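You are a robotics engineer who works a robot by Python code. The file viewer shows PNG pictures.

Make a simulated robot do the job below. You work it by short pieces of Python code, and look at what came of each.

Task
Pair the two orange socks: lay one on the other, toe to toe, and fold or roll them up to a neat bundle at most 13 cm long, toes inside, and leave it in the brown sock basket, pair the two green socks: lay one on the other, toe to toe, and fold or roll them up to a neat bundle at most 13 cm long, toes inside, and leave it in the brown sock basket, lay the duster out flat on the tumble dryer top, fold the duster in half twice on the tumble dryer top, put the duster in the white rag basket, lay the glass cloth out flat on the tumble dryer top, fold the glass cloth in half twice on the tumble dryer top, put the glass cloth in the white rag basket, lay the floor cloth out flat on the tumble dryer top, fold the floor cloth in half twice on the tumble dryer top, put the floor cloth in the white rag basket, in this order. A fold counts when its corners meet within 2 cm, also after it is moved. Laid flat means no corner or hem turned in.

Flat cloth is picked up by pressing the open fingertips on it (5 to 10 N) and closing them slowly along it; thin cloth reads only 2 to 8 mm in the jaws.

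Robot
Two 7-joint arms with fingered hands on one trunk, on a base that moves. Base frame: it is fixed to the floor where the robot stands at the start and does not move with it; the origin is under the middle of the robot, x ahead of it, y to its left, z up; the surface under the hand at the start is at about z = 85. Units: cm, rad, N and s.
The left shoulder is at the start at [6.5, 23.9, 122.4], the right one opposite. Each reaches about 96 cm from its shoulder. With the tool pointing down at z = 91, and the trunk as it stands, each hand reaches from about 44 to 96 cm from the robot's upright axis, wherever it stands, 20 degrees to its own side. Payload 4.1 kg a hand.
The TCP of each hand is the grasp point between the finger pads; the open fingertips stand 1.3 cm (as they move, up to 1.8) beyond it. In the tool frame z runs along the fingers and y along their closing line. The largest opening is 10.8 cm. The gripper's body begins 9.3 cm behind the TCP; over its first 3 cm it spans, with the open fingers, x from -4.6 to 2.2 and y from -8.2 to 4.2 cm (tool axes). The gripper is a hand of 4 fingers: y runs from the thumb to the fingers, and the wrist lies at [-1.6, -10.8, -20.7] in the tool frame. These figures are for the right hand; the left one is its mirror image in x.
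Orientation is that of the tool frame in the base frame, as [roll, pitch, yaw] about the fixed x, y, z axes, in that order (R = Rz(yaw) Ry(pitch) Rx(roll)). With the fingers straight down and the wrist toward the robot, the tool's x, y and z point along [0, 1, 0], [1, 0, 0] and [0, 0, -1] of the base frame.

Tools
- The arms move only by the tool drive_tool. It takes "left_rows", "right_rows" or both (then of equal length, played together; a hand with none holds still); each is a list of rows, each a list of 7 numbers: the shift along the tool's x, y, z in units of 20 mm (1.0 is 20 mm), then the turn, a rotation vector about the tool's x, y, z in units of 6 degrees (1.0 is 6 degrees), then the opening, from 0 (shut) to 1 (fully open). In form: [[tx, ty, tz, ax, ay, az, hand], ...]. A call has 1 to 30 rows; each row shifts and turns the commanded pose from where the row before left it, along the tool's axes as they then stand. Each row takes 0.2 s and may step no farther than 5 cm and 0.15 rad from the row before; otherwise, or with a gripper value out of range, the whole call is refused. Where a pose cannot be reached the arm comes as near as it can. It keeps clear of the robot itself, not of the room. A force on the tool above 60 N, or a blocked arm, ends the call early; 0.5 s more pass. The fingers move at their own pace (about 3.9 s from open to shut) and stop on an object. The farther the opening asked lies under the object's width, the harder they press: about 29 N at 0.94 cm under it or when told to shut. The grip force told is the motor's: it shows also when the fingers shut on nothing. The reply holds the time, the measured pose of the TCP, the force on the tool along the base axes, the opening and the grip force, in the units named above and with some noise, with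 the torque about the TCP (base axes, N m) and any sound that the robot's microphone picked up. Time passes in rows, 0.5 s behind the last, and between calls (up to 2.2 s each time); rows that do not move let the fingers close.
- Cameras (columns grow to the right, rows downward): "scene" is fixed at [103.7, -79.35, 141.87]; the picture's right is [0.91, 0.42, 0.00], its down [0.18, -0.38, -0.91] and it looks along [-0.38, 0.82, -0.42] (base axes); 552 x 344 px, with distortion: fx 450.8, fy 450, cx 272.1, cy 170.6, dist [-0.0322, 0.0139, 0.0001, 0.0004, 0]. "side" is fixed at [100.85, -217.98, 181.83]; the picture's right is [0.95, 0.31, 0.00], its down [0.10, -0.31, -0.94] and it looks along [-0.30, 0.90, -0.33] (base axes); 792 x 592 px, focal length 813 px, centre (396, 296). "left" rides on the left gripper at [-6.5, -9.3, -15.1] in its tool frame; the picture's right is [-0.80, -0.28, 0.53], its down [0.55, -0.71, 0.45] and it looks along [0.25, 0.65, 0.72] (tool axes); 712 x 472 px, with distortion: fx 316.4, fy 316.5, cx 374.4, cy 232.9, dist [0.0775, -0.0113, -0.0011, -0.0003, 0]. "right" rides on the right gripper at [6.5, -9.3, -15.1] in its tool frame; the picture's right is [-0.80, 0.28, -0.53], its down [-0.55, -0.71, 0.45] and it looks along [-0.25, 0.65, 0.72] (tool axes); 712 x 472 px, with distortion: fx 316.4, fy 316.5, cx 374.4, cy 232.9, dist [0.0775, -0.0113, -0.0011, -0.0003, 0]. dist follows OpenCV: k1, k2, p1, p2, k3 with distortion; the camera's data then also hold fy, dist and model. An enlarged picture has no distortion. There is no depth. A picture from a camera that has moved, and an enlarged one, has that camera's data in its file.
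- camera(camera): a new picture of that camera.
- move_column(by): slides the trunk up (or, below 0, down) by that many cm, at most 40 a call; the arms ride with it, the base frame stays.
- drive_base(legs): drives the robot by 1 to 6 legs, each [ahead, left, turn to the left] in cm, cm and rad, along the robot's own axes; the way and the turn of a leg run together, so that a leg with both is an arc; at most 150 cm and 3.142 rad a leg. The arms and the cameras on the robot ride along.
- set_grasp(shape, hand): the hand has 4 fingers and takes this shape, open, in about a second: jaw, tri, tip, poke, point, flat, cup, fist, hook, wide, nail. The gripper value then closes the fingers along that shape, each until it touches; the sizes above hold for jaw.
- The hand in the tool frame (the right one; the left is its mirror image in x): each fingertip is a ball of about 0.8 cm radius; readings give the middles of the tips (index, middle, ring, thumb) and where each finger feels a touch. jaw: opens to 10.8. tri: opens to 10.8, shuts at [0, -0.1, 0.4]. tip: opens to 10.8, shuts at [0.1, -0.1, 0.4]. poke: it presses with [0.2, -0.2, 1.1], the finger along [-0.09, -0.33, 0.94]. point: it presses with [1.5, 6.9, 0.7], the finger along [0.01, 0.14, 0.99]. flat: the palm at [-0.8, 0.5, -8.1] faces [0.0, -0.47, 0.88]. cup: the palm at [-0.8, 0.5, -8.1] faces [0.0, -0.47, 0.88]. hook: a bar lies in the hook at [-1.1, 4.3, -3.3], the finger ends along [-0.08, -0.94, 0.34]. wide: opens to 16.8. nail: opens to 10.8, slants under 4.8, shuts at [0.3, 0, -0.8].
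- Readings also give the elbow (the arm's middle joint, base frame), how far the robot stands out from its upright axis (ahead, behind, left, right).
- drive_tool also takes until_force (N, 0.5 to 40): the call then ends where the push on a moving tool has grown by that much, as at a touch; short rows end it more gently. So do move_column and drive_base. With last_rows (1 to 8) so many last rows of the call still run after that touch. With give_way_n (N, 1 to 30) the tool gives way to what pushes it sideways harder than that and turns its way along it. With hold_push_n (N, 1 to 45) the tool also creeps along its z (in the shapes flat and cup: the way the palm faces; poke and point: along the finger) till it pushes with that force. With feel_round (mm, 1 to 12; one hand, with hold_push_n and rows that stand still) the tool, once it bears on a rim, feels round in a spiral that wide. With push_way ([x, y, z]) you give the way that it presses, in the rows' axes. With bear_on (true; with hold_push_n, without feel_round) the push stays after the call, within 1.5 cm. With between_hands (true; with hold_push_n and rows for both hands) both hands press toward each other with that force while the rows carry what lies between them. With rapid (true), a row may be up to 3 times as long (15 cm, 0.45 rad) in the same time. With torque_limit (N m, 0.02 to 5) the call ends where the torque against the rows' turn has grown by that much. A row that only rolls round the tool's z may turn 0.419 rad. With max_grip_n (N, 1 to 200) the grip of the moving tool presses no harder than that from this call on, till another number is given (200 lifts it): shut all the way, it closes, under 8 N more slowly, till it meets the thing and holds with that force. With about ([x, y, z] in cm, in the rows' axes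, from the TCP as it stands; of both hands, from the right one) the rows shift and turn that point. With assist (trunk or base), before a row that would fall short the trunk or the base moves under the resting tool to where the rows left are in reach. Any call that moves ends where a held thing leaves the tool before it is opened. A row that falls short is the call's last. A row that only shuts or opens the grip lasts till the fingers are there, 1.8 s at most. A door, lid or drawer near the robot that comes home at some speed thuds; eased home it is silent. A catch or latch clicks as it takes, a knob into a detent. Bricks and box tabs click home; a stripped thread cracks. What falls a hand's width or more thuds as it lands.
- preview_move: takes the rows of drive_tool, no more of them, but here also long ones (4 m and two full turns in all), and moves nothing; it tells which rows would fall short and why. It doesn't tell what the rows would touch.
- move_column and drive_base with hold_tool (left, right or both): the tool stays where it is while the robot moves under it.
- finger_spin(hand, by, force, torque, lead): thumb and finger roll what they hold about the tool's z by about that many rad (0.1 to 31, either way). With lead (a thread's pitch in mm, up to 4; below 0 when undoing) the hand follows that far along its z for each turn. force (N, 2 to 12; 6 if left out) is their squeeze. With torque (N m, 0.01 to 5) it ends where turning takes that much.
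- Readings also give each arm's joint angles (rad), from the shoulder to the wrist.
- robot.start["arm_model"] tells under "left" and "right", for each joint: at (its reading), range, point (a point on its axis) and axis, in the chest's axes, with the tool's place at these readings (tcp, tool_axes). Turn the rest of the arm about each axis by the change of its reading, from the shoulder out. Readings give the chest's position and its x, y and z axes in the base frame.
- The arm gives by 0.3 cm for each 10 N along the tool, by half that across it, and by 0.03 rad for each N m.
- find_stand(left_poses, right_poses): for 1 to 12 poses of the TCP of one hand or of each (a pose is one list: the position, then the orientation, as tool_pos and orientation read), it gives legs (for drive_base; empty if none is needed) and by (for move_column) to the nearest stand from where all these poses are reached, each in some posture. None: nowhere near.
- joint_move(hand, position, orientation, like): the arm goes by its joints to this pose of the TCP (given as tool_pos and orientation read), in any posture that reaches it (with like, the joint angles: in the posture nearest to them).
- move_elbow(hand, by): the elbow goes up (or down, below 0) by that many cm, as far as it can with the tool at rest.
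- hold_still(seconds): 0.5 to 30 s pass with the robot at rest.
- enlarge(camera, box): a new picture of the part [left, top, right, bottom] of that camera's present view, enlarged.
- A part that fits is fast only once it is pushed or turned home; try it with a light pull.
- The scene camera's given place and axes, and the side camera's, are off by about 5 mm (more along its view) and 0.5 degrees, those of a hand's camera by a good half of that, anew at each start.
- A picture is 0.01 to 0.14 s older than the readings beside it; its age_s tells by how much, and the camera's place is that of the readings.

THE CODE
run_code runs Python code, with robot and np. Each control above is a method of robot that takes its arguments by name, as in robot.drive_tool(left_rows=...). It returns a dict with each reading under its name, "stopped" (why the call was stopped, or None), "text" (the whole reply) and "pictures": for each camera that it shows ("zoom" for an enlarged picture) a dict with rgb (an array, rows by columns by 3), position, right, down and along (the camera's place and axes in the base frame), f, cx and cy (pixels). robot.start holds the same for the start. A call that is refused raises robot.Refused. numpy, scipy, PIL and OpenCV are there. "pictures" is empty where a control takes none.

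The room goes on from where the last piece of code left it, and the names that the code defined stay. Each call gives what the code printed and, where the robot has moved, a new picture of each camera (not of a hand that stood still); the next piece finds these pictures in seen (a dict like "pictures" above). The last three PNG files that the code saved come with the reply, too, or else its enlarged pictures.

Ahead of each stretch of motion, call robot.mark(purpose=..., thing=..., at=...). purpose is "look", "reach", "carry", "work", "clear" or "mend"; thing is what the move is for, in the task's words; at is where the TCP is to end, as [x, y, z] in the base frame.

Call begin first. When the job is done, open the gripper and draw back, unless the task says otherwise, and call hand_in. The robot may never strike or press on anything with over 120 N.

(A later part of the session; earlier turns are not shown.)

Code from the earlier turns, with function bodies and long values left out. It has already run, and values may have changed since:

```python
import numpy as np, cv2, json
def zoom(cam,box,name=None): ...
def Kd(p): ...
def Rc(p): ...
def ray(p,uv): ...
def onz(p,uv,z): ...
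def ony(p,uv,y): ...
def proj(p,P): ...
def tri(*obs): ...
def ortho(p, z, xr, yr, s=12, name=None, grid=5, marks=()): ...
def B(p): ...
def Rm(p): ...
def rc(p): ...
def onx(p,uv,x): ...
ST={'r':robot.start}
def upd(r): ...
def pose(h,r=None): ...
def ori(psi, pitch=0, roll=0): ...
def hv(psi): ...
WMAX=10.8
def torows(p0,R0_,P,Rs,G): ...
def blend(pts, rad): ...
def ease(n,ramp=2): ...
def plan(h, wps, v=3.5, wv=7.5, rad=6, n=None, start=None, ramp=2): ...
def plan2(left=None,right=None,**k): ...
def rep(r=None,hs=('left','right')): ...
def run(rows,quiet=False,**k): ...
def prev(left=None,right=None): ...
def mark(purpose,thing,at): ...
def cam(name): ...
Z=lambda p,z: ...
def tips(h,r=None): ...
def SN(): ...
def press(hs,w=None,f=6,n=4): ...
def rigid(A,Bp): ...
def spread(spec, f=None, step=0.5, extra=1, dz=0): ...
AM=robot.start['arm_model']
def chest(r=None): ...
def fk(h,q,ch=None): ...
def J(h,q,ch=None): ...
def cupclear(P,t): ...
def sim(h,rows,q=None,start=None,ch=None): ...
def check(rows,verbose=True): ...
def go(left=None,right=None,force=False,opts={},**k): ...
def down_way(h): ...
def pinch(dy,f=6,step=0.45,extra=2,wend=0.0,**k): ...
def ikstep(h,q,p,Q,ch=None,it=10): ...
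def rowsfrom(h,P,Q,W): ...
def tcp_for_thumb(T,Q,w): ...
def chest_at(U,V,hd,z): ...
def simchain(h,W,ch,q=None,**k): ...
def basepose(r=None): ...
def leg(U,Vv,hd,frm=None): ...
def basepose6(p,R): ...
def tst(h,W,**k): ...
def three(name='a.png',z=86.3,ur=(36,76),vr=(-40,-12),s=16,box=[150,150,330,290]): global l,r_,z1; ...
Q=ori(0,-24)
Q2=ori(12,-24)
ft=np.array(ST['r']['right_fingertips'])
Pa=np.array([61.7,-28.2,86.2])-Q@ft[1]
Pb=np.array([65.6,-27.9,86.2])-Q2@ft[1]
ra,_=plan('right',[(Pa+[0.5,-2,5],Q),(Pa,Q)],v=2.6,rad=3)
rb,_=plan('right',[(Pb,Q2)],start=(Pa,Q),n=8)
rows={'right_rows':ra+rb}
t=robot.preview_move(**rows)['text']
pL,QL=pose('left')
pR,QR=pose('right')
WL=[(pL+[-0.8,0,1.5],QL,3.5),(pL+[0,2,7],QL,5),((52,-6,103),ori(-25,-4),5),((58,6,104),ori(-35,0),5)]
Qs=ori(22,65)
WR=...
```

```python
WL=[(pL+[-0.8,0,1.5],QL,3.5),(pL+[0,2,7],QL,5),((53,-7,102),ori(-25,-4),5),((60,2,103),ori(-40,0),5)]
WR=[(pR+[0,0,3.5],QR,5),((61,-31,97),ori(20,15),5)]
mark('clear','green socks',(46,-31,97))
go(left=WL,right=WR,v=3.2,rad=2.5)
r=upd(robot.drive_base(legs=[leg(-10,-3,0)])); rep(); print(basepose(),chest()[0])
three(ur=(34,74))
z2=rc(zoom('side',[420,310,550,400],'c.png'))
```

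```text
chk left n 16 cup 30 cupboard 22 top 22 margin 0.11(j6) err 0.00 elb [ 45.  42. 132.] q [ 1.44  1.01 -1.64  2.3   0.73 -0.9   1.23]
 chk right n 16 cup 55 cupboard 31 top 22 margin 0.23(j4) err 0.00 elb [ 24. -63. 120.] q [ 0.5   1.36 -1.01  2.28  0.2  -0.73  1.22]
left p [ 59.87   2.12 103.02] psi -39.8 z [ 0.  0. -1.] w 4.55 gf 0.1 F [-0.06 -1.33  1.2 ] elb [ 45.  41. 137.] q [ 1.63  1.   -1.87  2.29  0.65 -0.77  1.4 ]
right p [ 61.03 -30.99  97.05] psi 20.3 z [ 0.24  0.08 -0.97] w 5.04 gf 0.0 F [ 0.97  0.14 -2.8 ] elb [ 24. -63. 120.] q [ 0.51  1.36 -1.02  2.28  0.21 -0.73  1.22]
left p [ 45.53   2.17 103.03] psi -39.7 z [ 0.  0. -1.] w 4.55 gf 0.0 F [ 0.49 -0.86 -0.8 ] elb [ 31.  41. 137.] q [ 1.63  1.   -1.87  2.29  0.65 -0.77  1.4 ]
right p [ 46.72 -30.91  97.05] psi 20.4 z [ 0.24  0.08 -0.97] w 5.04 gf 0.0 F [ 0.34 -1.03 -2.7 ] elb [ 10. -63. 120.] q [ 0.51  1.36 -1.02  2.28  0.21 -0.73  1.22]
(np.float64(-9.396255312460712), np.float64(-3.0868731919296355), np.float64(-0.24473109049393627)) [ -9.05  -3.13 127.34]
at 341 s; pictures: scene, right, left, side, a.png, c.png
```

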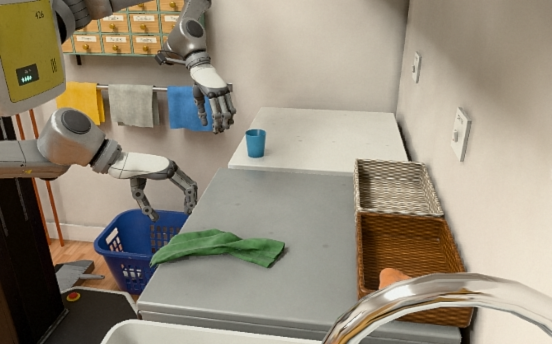

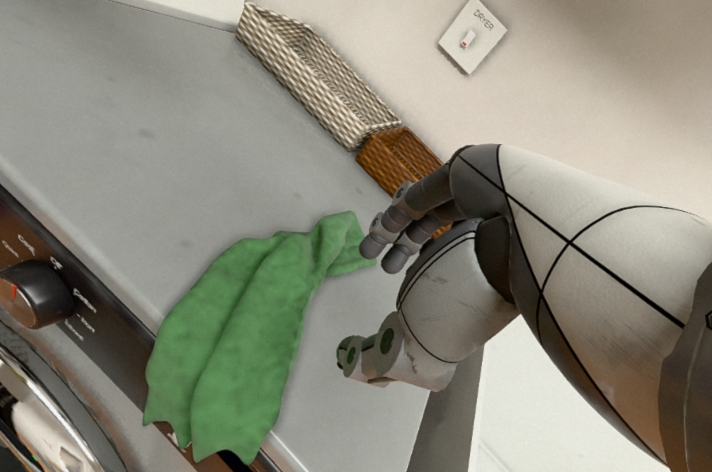

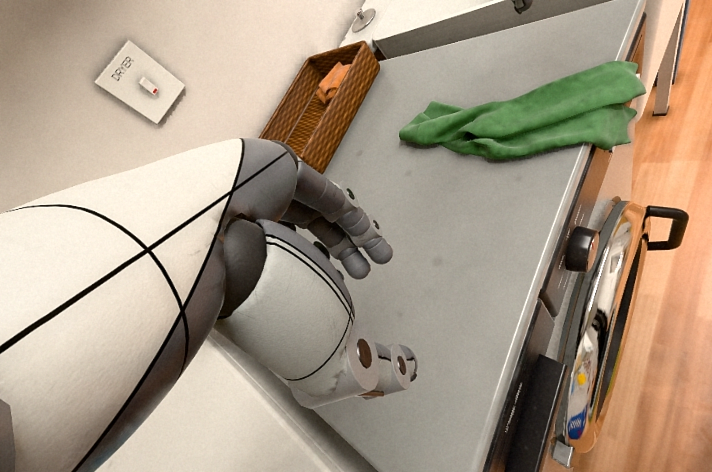

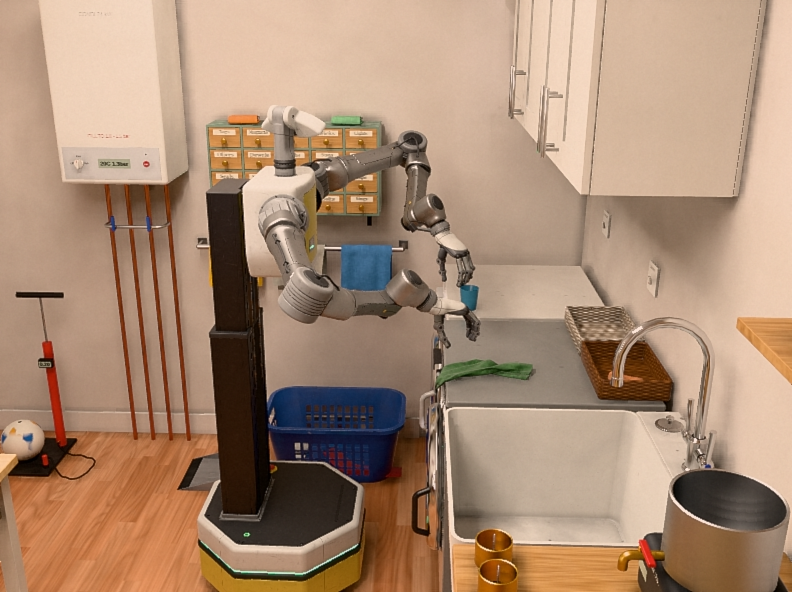

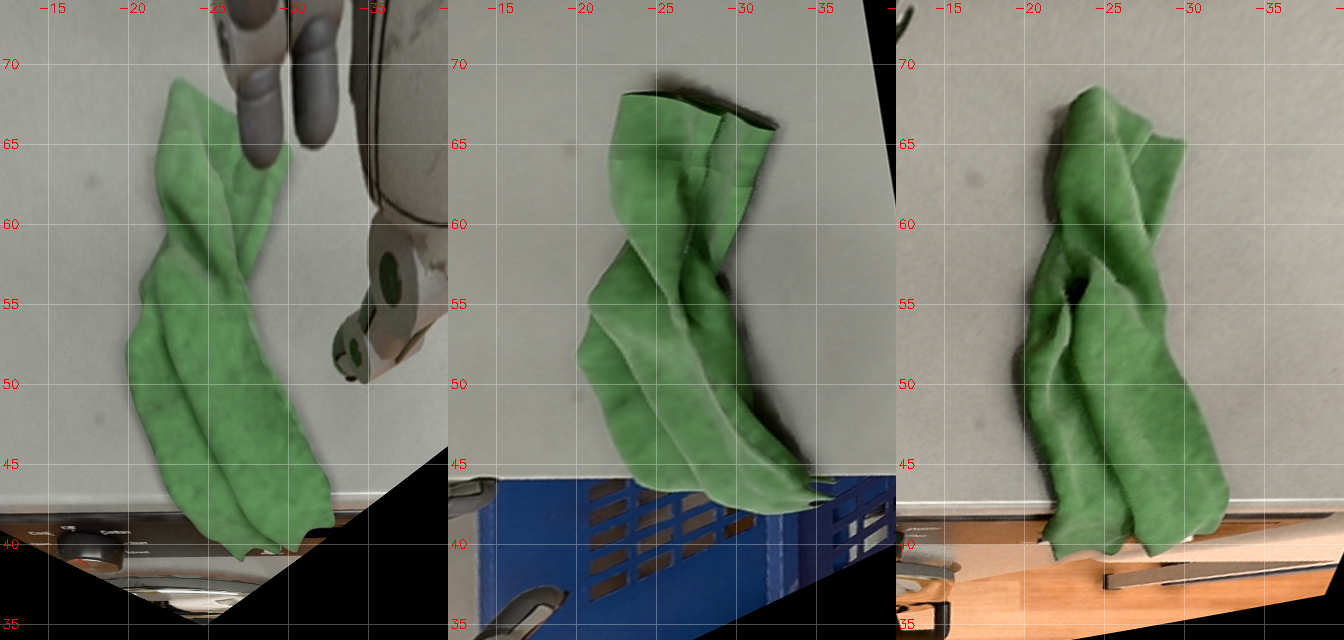

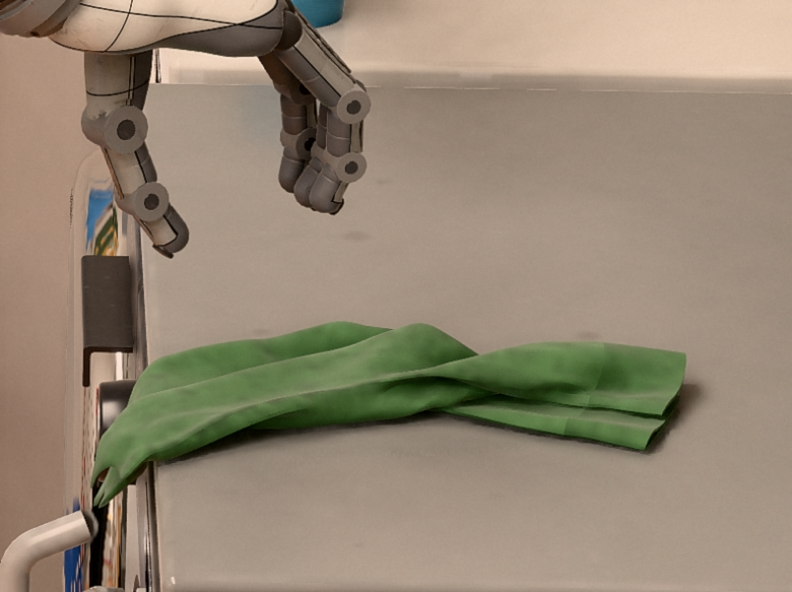

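```python
z4=rc(zoom('right',[110,340,310,472],'a.png'))
z3=rc(zoom('left',[560,40,700,170],'b.png'))
z2=rc(zoom('side',[425,355,470,395],'c.png'))
```

```text
at 341 s; pictures: a.png, b.png, c.png
```

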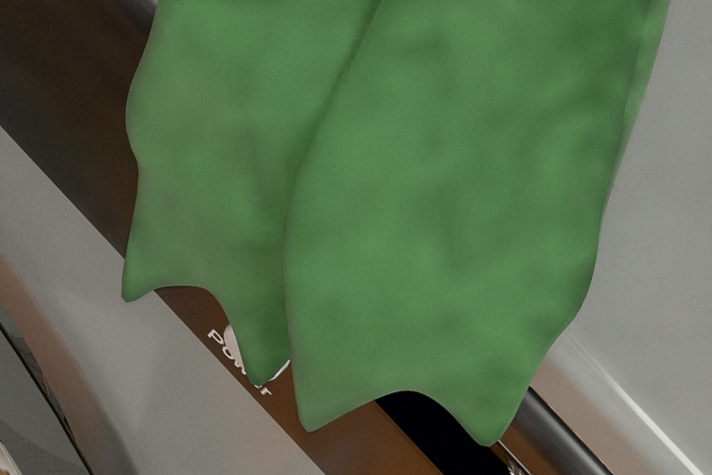

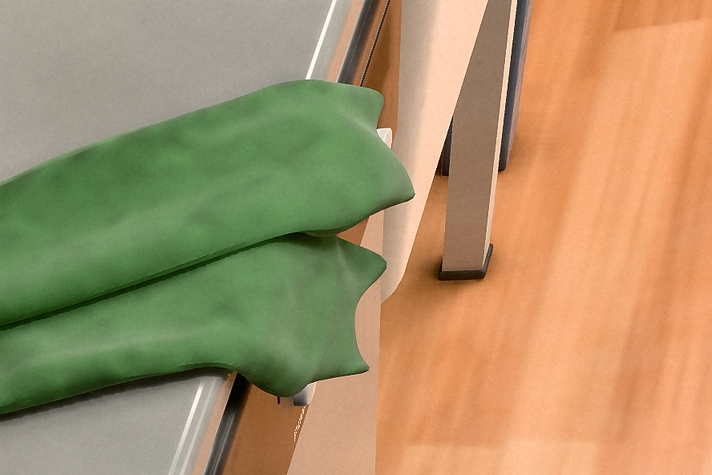

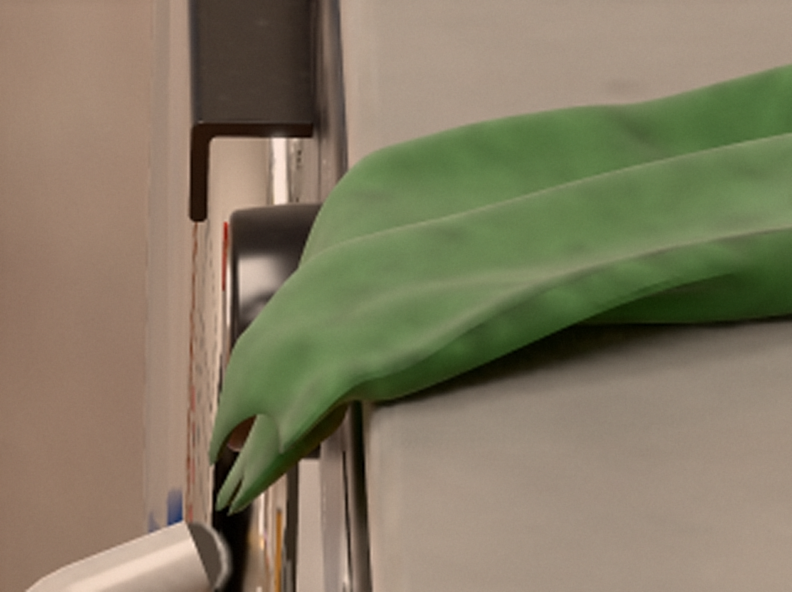

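```python
print('G1 a',tri((z4,(124,299)),(z3,(367,373)),(z2,(220,510))))
print('G1 b',tri((z4,(256,385)),(z3,(386,265)),(z2,(232,512))))
print('G2 a',tri((z4,(306,431)),(z3,(414,196)),(z2,(212,462))))
print('G2 b',tri((z4,(486,445)),(z3,(382,96)),(z2,(282,450))))
print('G1 notch',tri((z4,(190,287)),(z3,(356,315))))
print('G2 notch',tri((z4,(410,391)),(z3,(378,128))))
print('G2 inner corner',tri((z4,(585,300)),(z3,(310,80))))
print('G2 heel side',tri((z4,(285,230)),(z3,(325,236))))
print('G1 heel side',tri((z4,(127,115)),(z3,(280,397))))
```

```text
G1 a (array([ 40.14, -26.49,  80.73]), [0.37, 0.43, 0.1])
G1 b (array([ 40.32, -29.42,  82.14]), [0.34, 0.42, 0.09])
G2 a (array([ 39.92, -30.57,  83.73]), [0.33, 0.41, 0.09])
G2 b (array([ 41.2 , -33.01,  85.23]), [0.27, 0.34, 0.08])
G1 notch (array([ 40.55, -27.35,  82.22]), [0.31, 0.31])
G2 notch (array([ 40.83, -31.35,  85.61]), [0.22, 0.22])
G2 inner corner (array([ 42.93, -32.43,  86.89]), [0.51, 0.51])
G2 heel side (array([ 41.32, -27.89,  85.  ]), [0.19, 0.19])
G1 heel side (array([ 41.65, -24.09,  82.39]), [0.21, 0.21])
at 341 s; pictures: none, as the robot has not moved
```

```python
Qs=ori(22,65); w=4.6
TT=[(36,-34,87),(38.8,-33.1,82.9),(41.2,-32.2,83.2),(41.3,-32.0,84.5)]
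WR=[((41,-33,95),ori(22,40),w)]+[(tcp_for_thumb(T,Qs,w),Qs,w) for T in TT]
mark('mend','green sock',WR[-1][0])
ra,_=plan('right',WR[:3],v=3,rad=3); rb,_=plan('right',WR[3:],start=WR[2][:2],v=1.2,rad=0.6)
rb=[r[:6]+[w/WMAX] for r in rb]
rows={'right_rows':ra+rb}
print(check(rows)); t=robot.preview_move(**rows)['text']; print(t[:300])
o=sim('right',rows['right_rows']); print([x[1][3].round(0) for x in o[::4]])
```

```text
chk right n 17 cup 64 cupboard 47 top 16 margin 0.23(j4) err 0.00 elb [-11. -33.  90.] q [-0.29  0.15  0.07  1.66 -0.77  0.65  0.95]
True
every row is in reach
right fingertips at the last pose, as now bent (base frame): [[50.0, -17.2, 90.3], [51.1, -18.7, 90.3], [51.9, -20.3, 90.5], [48.4, -19.9, 84.4]]
[array([  9., -63., 120.]), array([ -9., -57., 104.]), array([-15., -33.,  91.]), array([-12., -33.,  90.]), array([-11., -33.,  90.])]
at 341 s; pictures: scene, side
```

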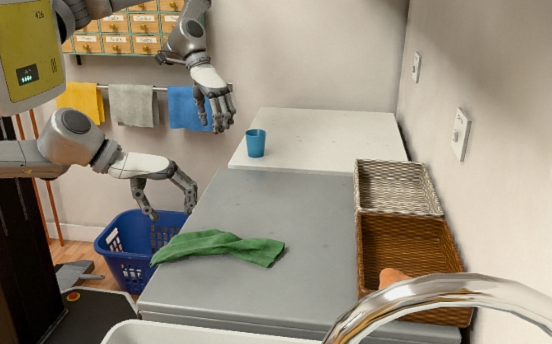

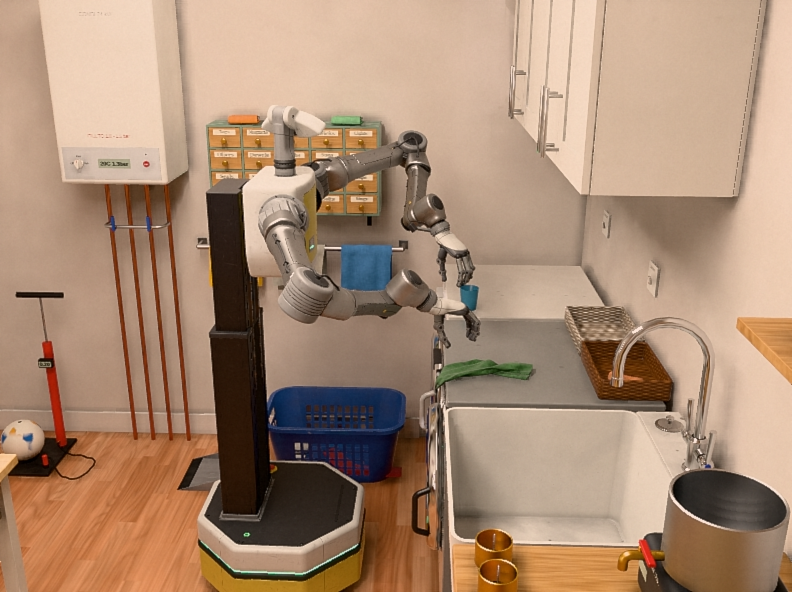

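```python
run(rows)
print(tips('right').round(1))
z4=rc(zoom('right',[220,200,480,440],'a.png'))
z3=rc(zoom('left',[560,20,712,170],'b.png'))
z2=rc(zoom('side',[410,335,480,395],'c.png'))
```

```text
right p [ 42.17 -31.5   87.43] psi 22.5 z [ 0.84  0.34 -0.42] w 4.63 gf 0.0 F [-0.61 -1.08 -3.2 ] elb [-11. -34.  91.] q [-0.3   0.2   0.02  1.67 -0.68  0.62  0.89]
[[ 43.3 -30.1  90.1]
 [ 44.1 -31.8  90.1]
 [ 44.4 -33.6  90.4]
 [ 41.3 -32.2  84.5]]
at 345 s; pictures: scene, right, side, a.png, b.png, c.png
```

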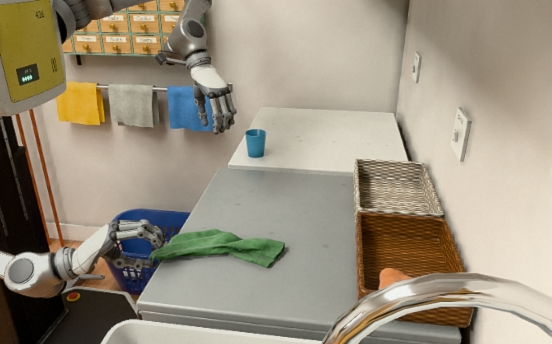

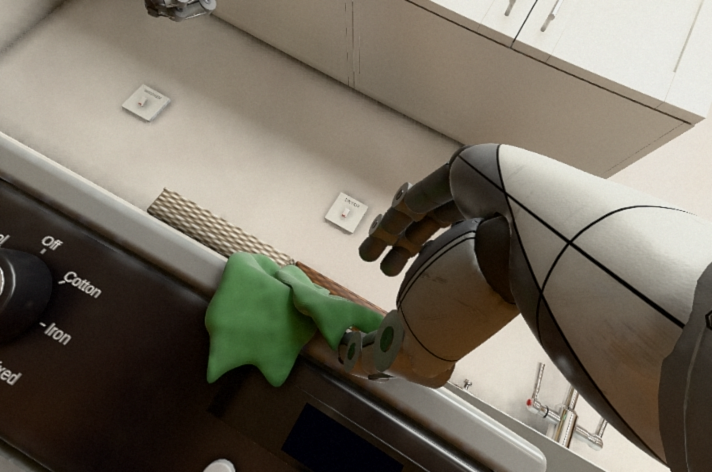

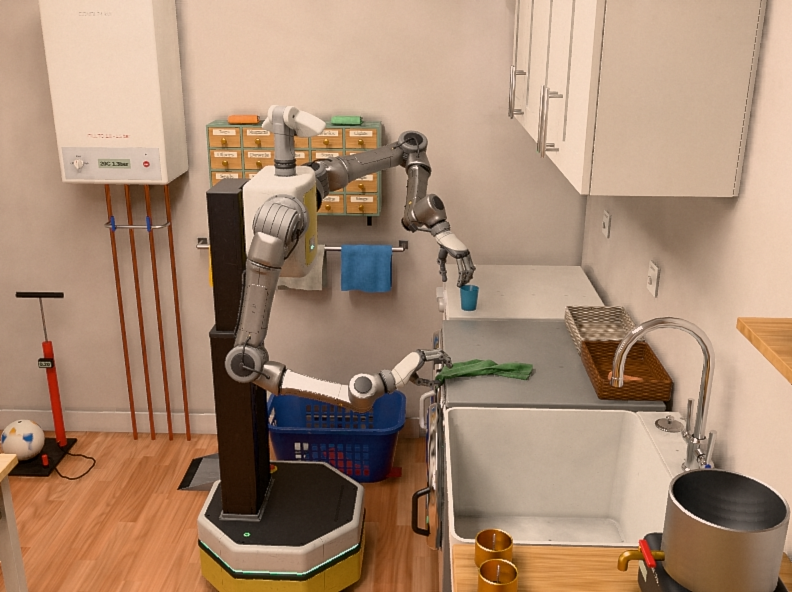

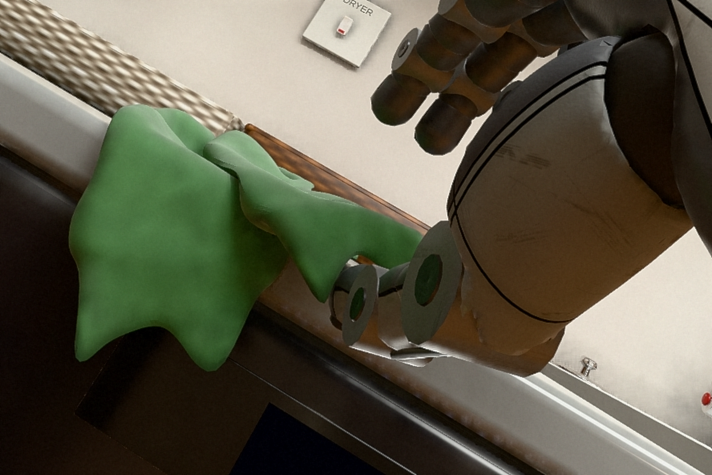

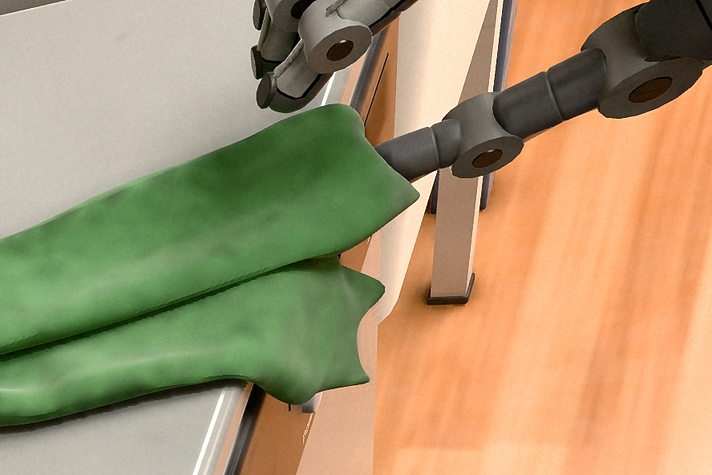

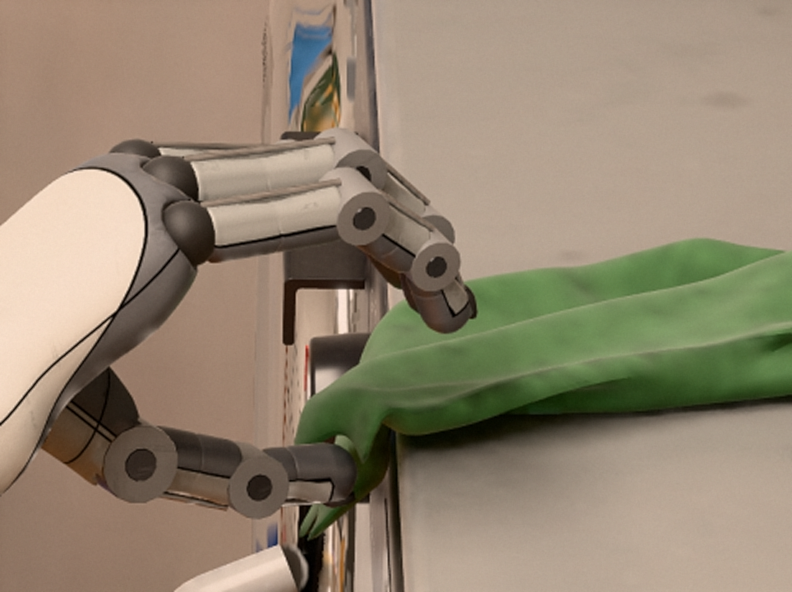

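```python
ws=np.linspace(4.6,0,9)[1:]; Ts=np.linspace([41.3,-32.1,84.5],[42.2,-31.7,86.0],8)
rows=rowsfrom('right',[tcp_for_thumb(T,Qs,w) for T,w in zip(Ts,ws)]+[tcp_for_thumb(Ts[-1],Qs,0)]*2,Qs,list(ws)+[0,0])
run(rows,max_grip_n=10)
pR,_=pose('right')
go(right=[(pR+[-0.1,0.6,1.8],Qs),((41.3,-27.6,88.3),ori(15,65)),((41.2,-27.3,87.6),ori(15,65))],v=1.3,rad=1)
print(tips('right').round(1))
z4=rc(zoom('right',[220,200,480,440],'a.png'))
z3=rc(zoom('left',[380,20,712,200],'b.png'))
z2=rc(zoom('side',[410,335,480,395],'c.png'))
```

```text
right p [ 42.34 -31.64  87.  ] psi 21.4 z [ 0.84  0.34 -0.42] w 0.71 gf 10.1 F [ 0.89  0.58 -1.5 ] elb [-11. -34.  91.] q [-0.29  0.19  0.02  1.65 -0.67  0.62  0.88]
 chk right n 7 cup 63 cupboard 70 top 16 margin 0.41(j2) err 0.00 elb [-13. -27.  90.] q [-0.36  0.01 -0.01  1.76 -0.75  0.52  0.78]
right p [ 41.24 -27.26  87.58] psi 15.8 z [ 0.88  0.23 -0.42] w 0.34 gf 9.9 F [ 0.95 -0.68 -2.1 ] elb [-13. -27.  90.] q [-0.36  0.02 -0.01  1.76 -0.74  0.51  0.78]
[[ 41.7 -26.2  88.2]
 [ 42.1 -28.   88.2]
 [ 42.1 -29.8  88. ]
 [ 41.1 -27.1  87. ]]
at 352 s; pictures: scene, right, side, a.png, b.png, c.png
```

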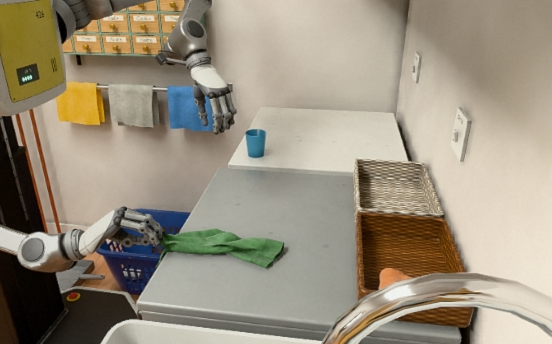

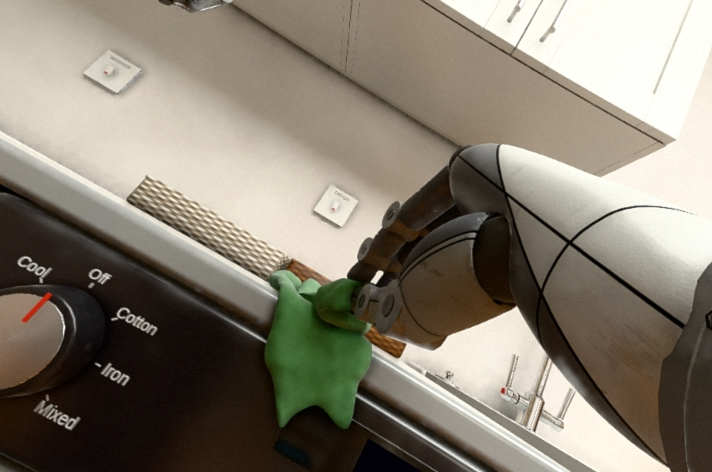

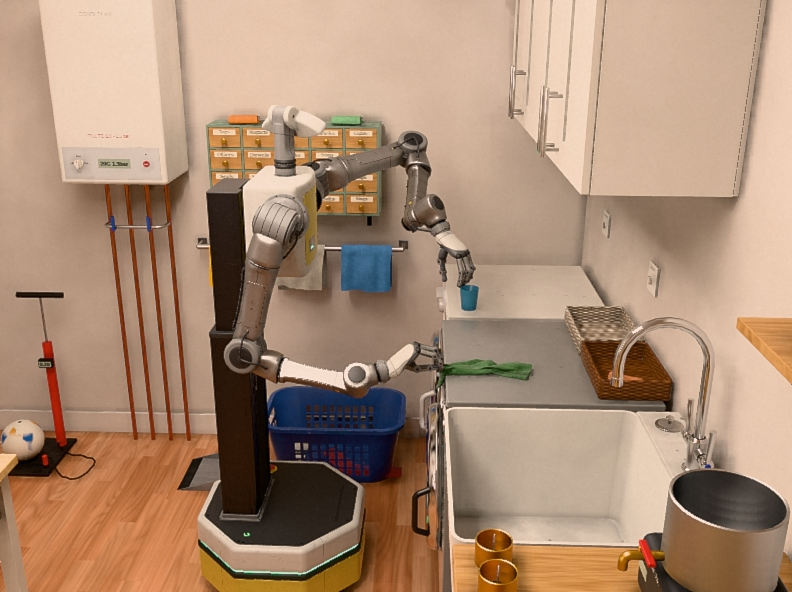

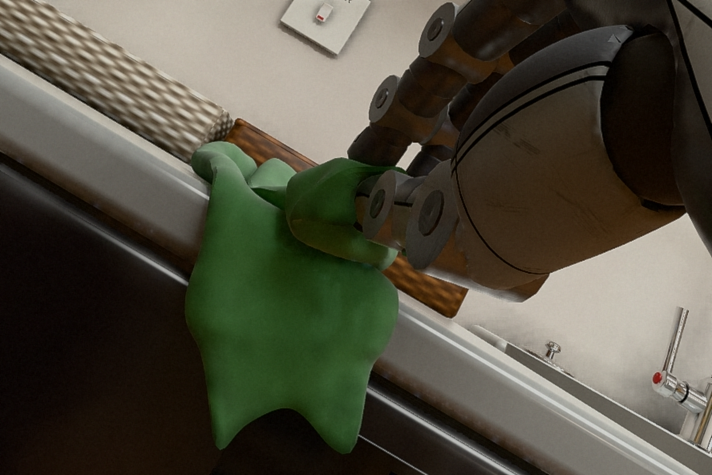

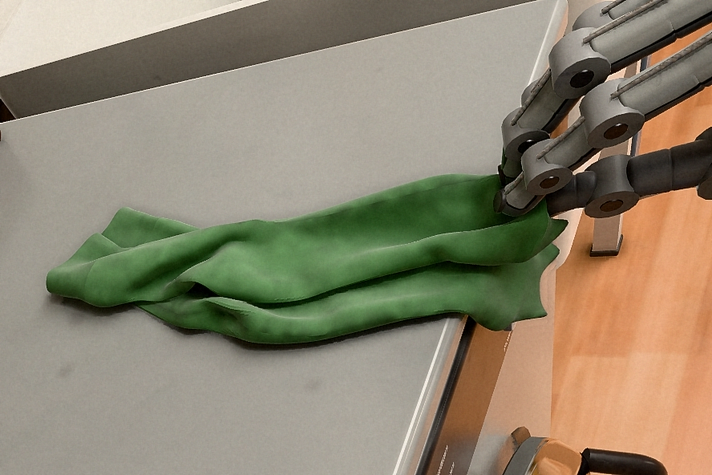

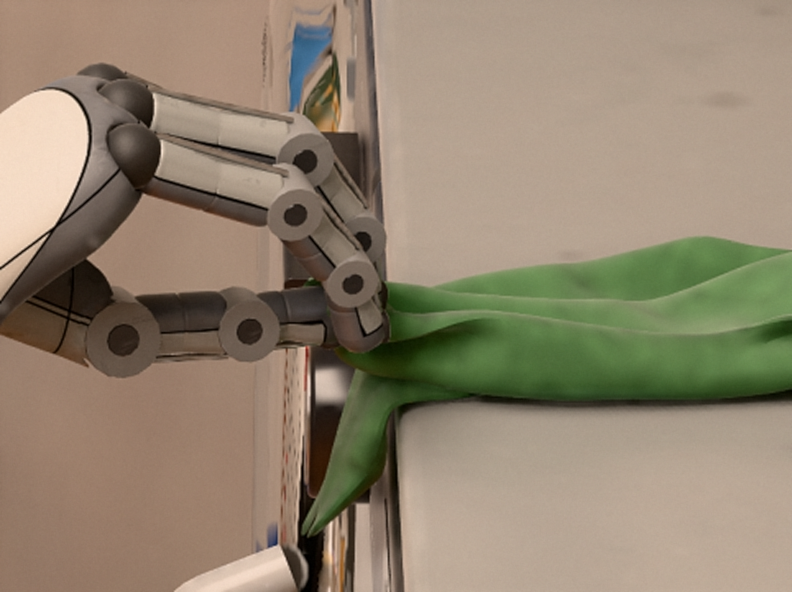

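```python
print('a',tri((z4,(220,449)),(z3,(545,315)),(z2,(304,528))),'b',tri((z4,(346,452)),(z3,(559,250)),(z2,(312,533))),'notch',tri((z4,(285,408)),(z3,(541,280))))
Qs=ori(15,65); T0=tips('right')[3]
ws=[1.2,2.2,3.2,4.2,5.2,6,6,6]
Ts=[T0,T0,T0+[-0.5,-0.1,0],T0+[-1.8,-0.5,-0.2],(38,-28,85.8),(37.4,-28.2,83.5),(37.6,-28.2,81.3),(38.2,-28.1,80.2)]
rows=rowsfrom('right',[tcp_for_thumb(T,Qs,w) for T,w in zip(Ts,ws)],Qs,ws)
mark('reach','green socks',tcp_for_thumb((41.5,-27.5,83),Qs,6))
print(check(rows)); run(rows)
print(tips('right').round(1))
z4=rc(zoom('right',[220,200,480,440],'a.png'))
z3=rc(zoom('left',[560,50,712,200],'b.png'))
z2=rc(zoom('side',[410,340,480,400],'c.png'))
```

```text
a (array([ 39.96, -26.18,  80.55]), [0.37, 0.16, 0.46]) b (array([ 40.1 , -29.05,  81.85]), [0.35, 0.25, 0.45]) notch (array([ 40.24, -27.35,  81.66]), [0.08, 0.08])
 chk right n 8 cup 62 cupboard 70 top 18 margin 0.38(j2) err 0.00 elb [-14. -26.  91.] q [-0.38 -0.02  0.02  1.66 -0.7   0.63  0.69]
True
right p [ 39.44 -27.49  83.82] psi 14.6 z [ 0.87  0.24 -0.42] w 5.8 gf 0.0 F [ 0.9 -1.6 -1.8] elb [-14. -26.  91.] q [-0.38 -0.02  0.02  1.66 -0.7   0.63  0.7 ]
[[ 41.1 -26.1  86.9]
 [ 41.5 -27.9  87. ]
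 [ 41.6 -29.8  87.2]
 [ 38.2 -28.3  80.2]]
at 354 s; pictures: scene, right, side, a.png, b.png, c.png
```

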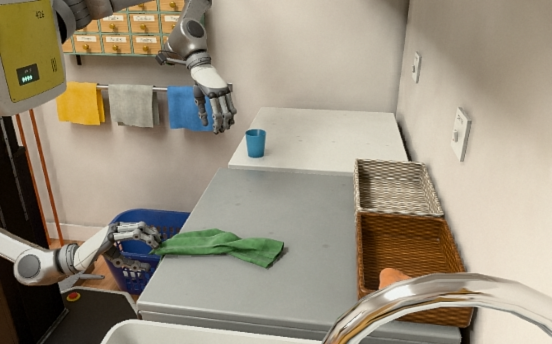

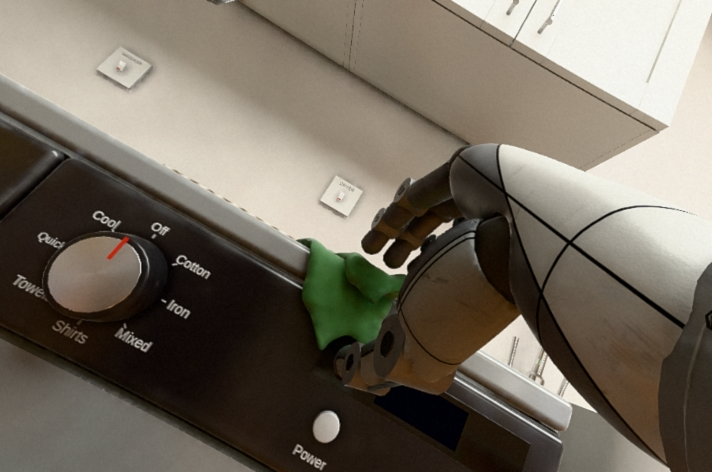

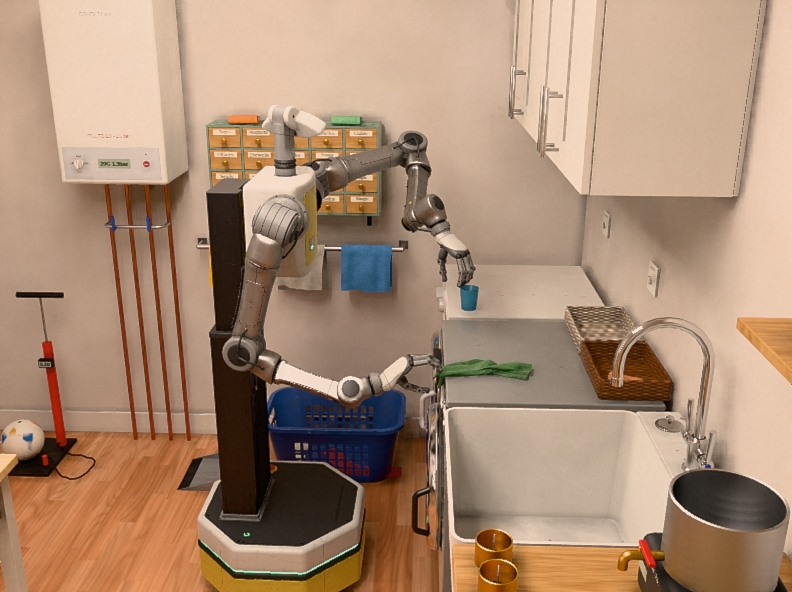

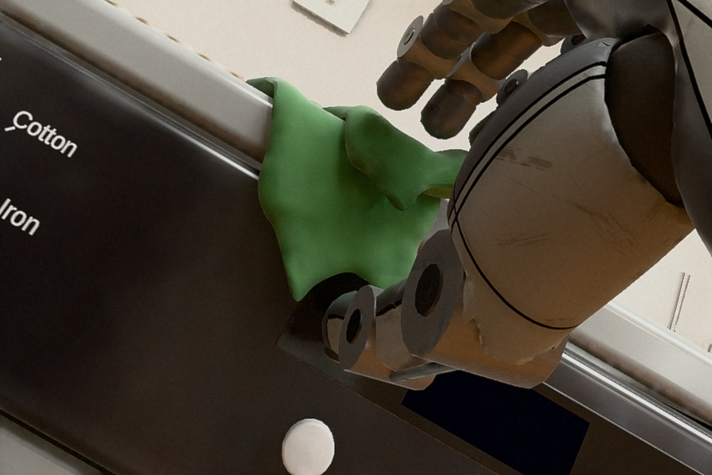

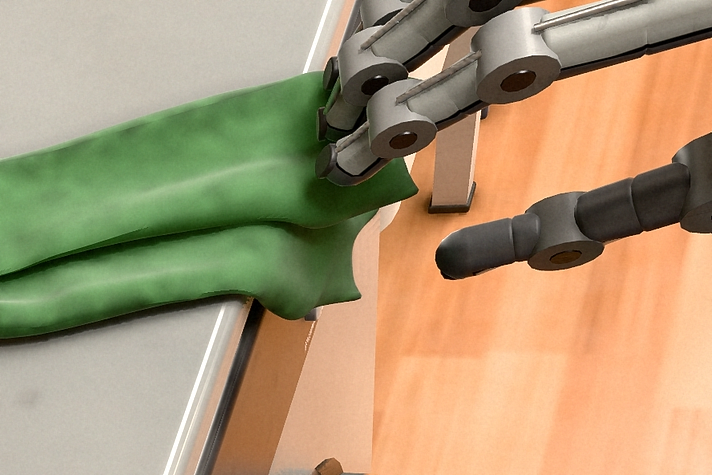

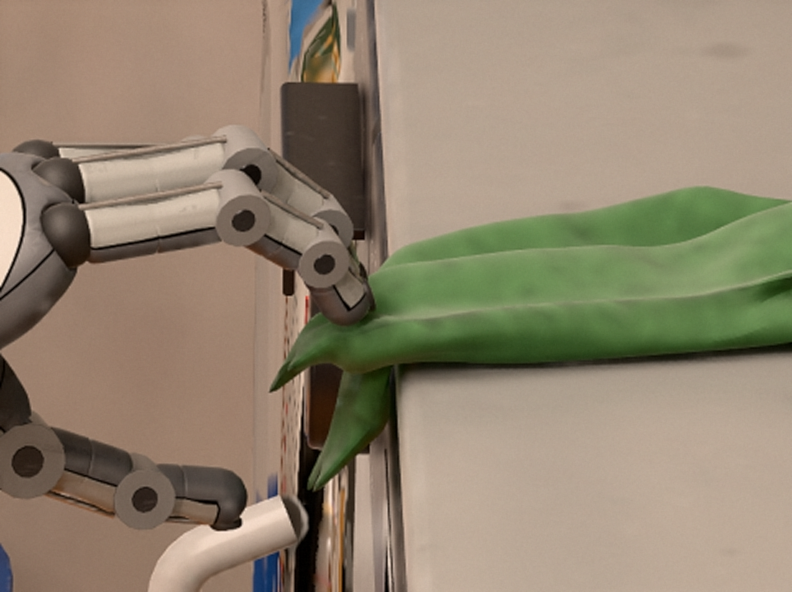

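```python
ws=[7,8,8,8,8,7.5,6.7,5.9,5.1,4.4,3.8]
Ts=[(38.2,-28.2,80.2),(38.6,-28.1,80.2),(39.6,-28,80.2),(40.7,-27.9,80.2),(41.4,-27.8,80.5),(41.4,-27.7,81.4),(41.1,-27.7,82.4),(40.8,-27.7,83.4),(40.9,-27.7,84.3),(41.4,-27.6,84.9),(41.9,-27.5,85.3)]
rows=rowsfrom('right',[tcp_for_thumb(T,Qs,w) for T,w in zip(Ts,ws)],Qs,ws)
print(check(rows)); run(rows,until_force=10)
print(tips('right').round(1))
z4=rc(zoom('right',[220,200,480,440],'a.png'))
z3=rc(zoom('left',[560,50,712,200],'b.png'))
z2=rc(zoom('side',[410,340,480,400],'c.png'))
```

```text
chk right n 11 cup 62 cupboard 70 top 16 margin 0.39(j2) err 0.00 elb [-12. -28.  90.] q [-0.33  0.02 -0.02  1.74 -0.74  0.49  0.78]
True
right p [ 42.69 -27.2   87.9 ] psi 14.2 z [ 0.88  0.23 -0.43] w 4.24 gf 4.8 F [ 0.96 -0.27 -2.4 ] elb [-12. -27.  90.] q [-0.33  0.02 -0.02  1.75 -0.73  0.47  0.78]
[[ 43.9 -26.   90.1]
 [ 44.4 -27.8  90.2]
 [ 44.5 -29.5  90.4]
 [ 41.8 -27.7  85.2]]
at 359 s; pictures: scene, right, side, a.png, b.png, c.png
```

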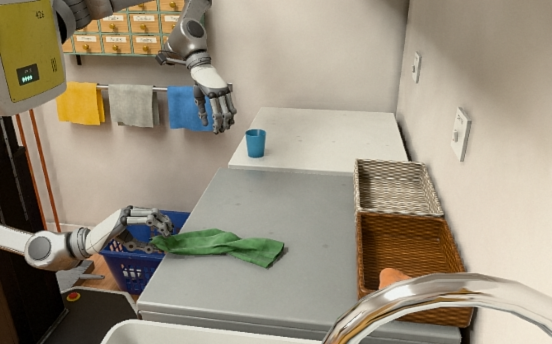

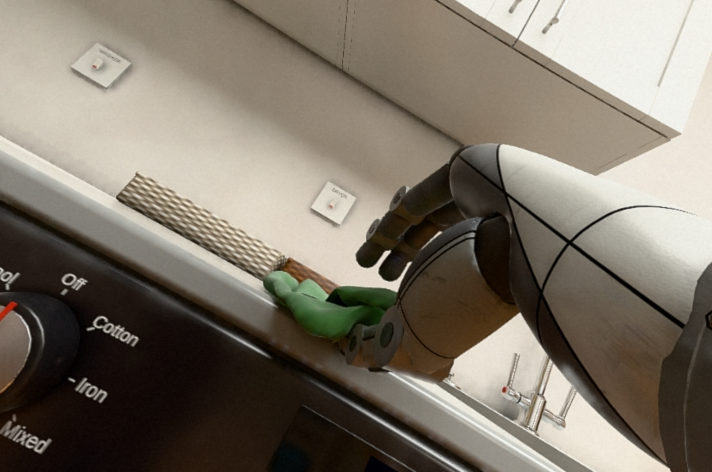

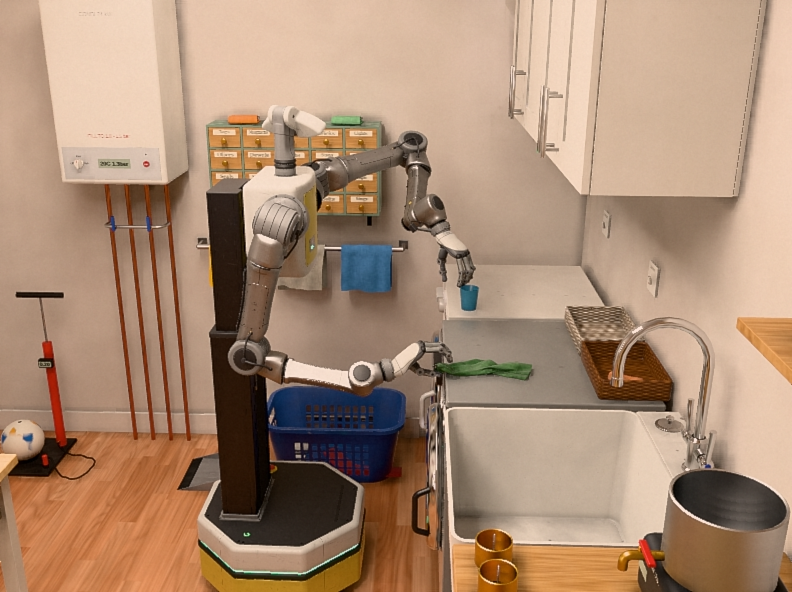

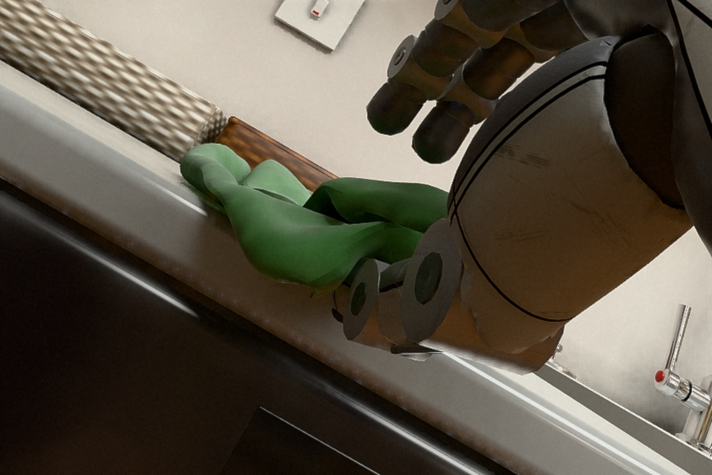

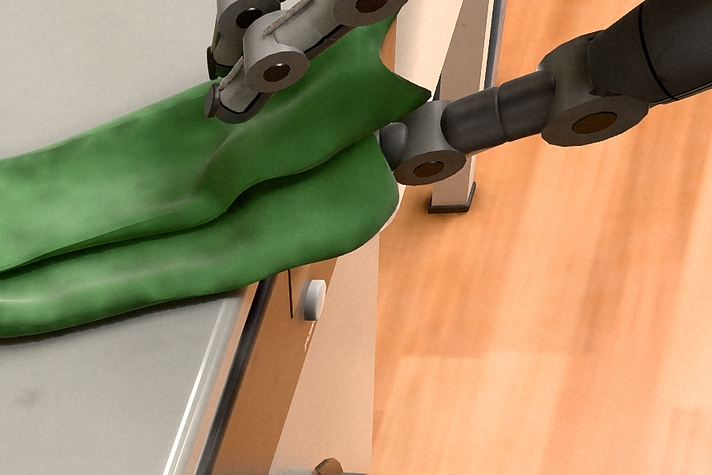

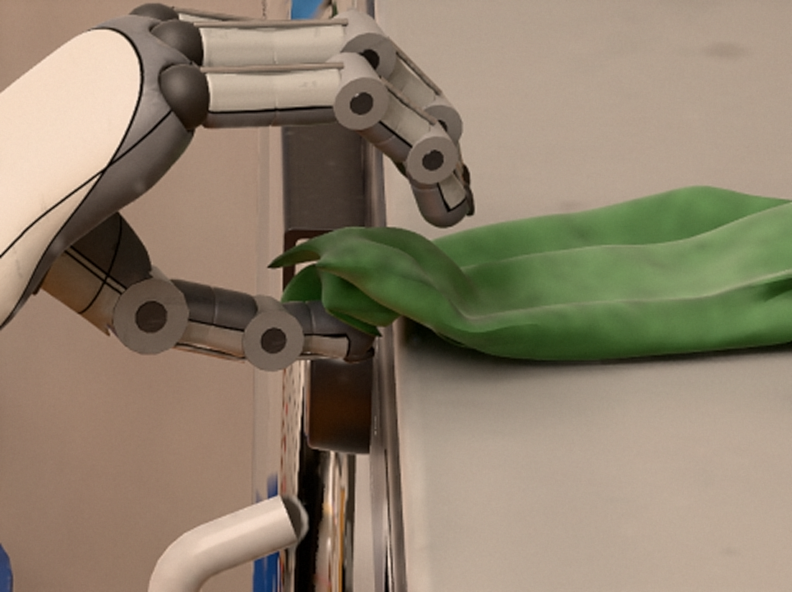

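```python
ws=np.linspace(3.8,0,8)[1:]; Ts=np.linspace([41.9,-27.4,85.3],[42.0,-27.1,86.0],7)
rows=rowsfrom('right',[tcp_for_thumb(T,Qs,max(w,0.8)) for T,w in zip(Ts,ws)]+[tcp_for_thumb(Ts[-1],Qs,0.8)]*2,Qs,list(ws)+[0,0])
run(rows,max_grip_n=15)
three(ur=(34,74))
z3=rc(zoom('left',[560,50,712,200],'b.png'))
z2=rc(zoom('side',[410,340,480,400],'c.png'))
```

```text
right p [ 42.27 -26.96  87.3 ] psi 15.9 z [ 0.88  0.24 -0.42] w 0.0 gf 14.7 F [ 0.41  0.72 -0.2 ] elb [-12. -27.  90.] q [-0.34  0.02 -0.02  1.73 -0.72  0.51  0.75]
at 362 s; pictures: scene, right, side, a.png, b.png, c.png
```

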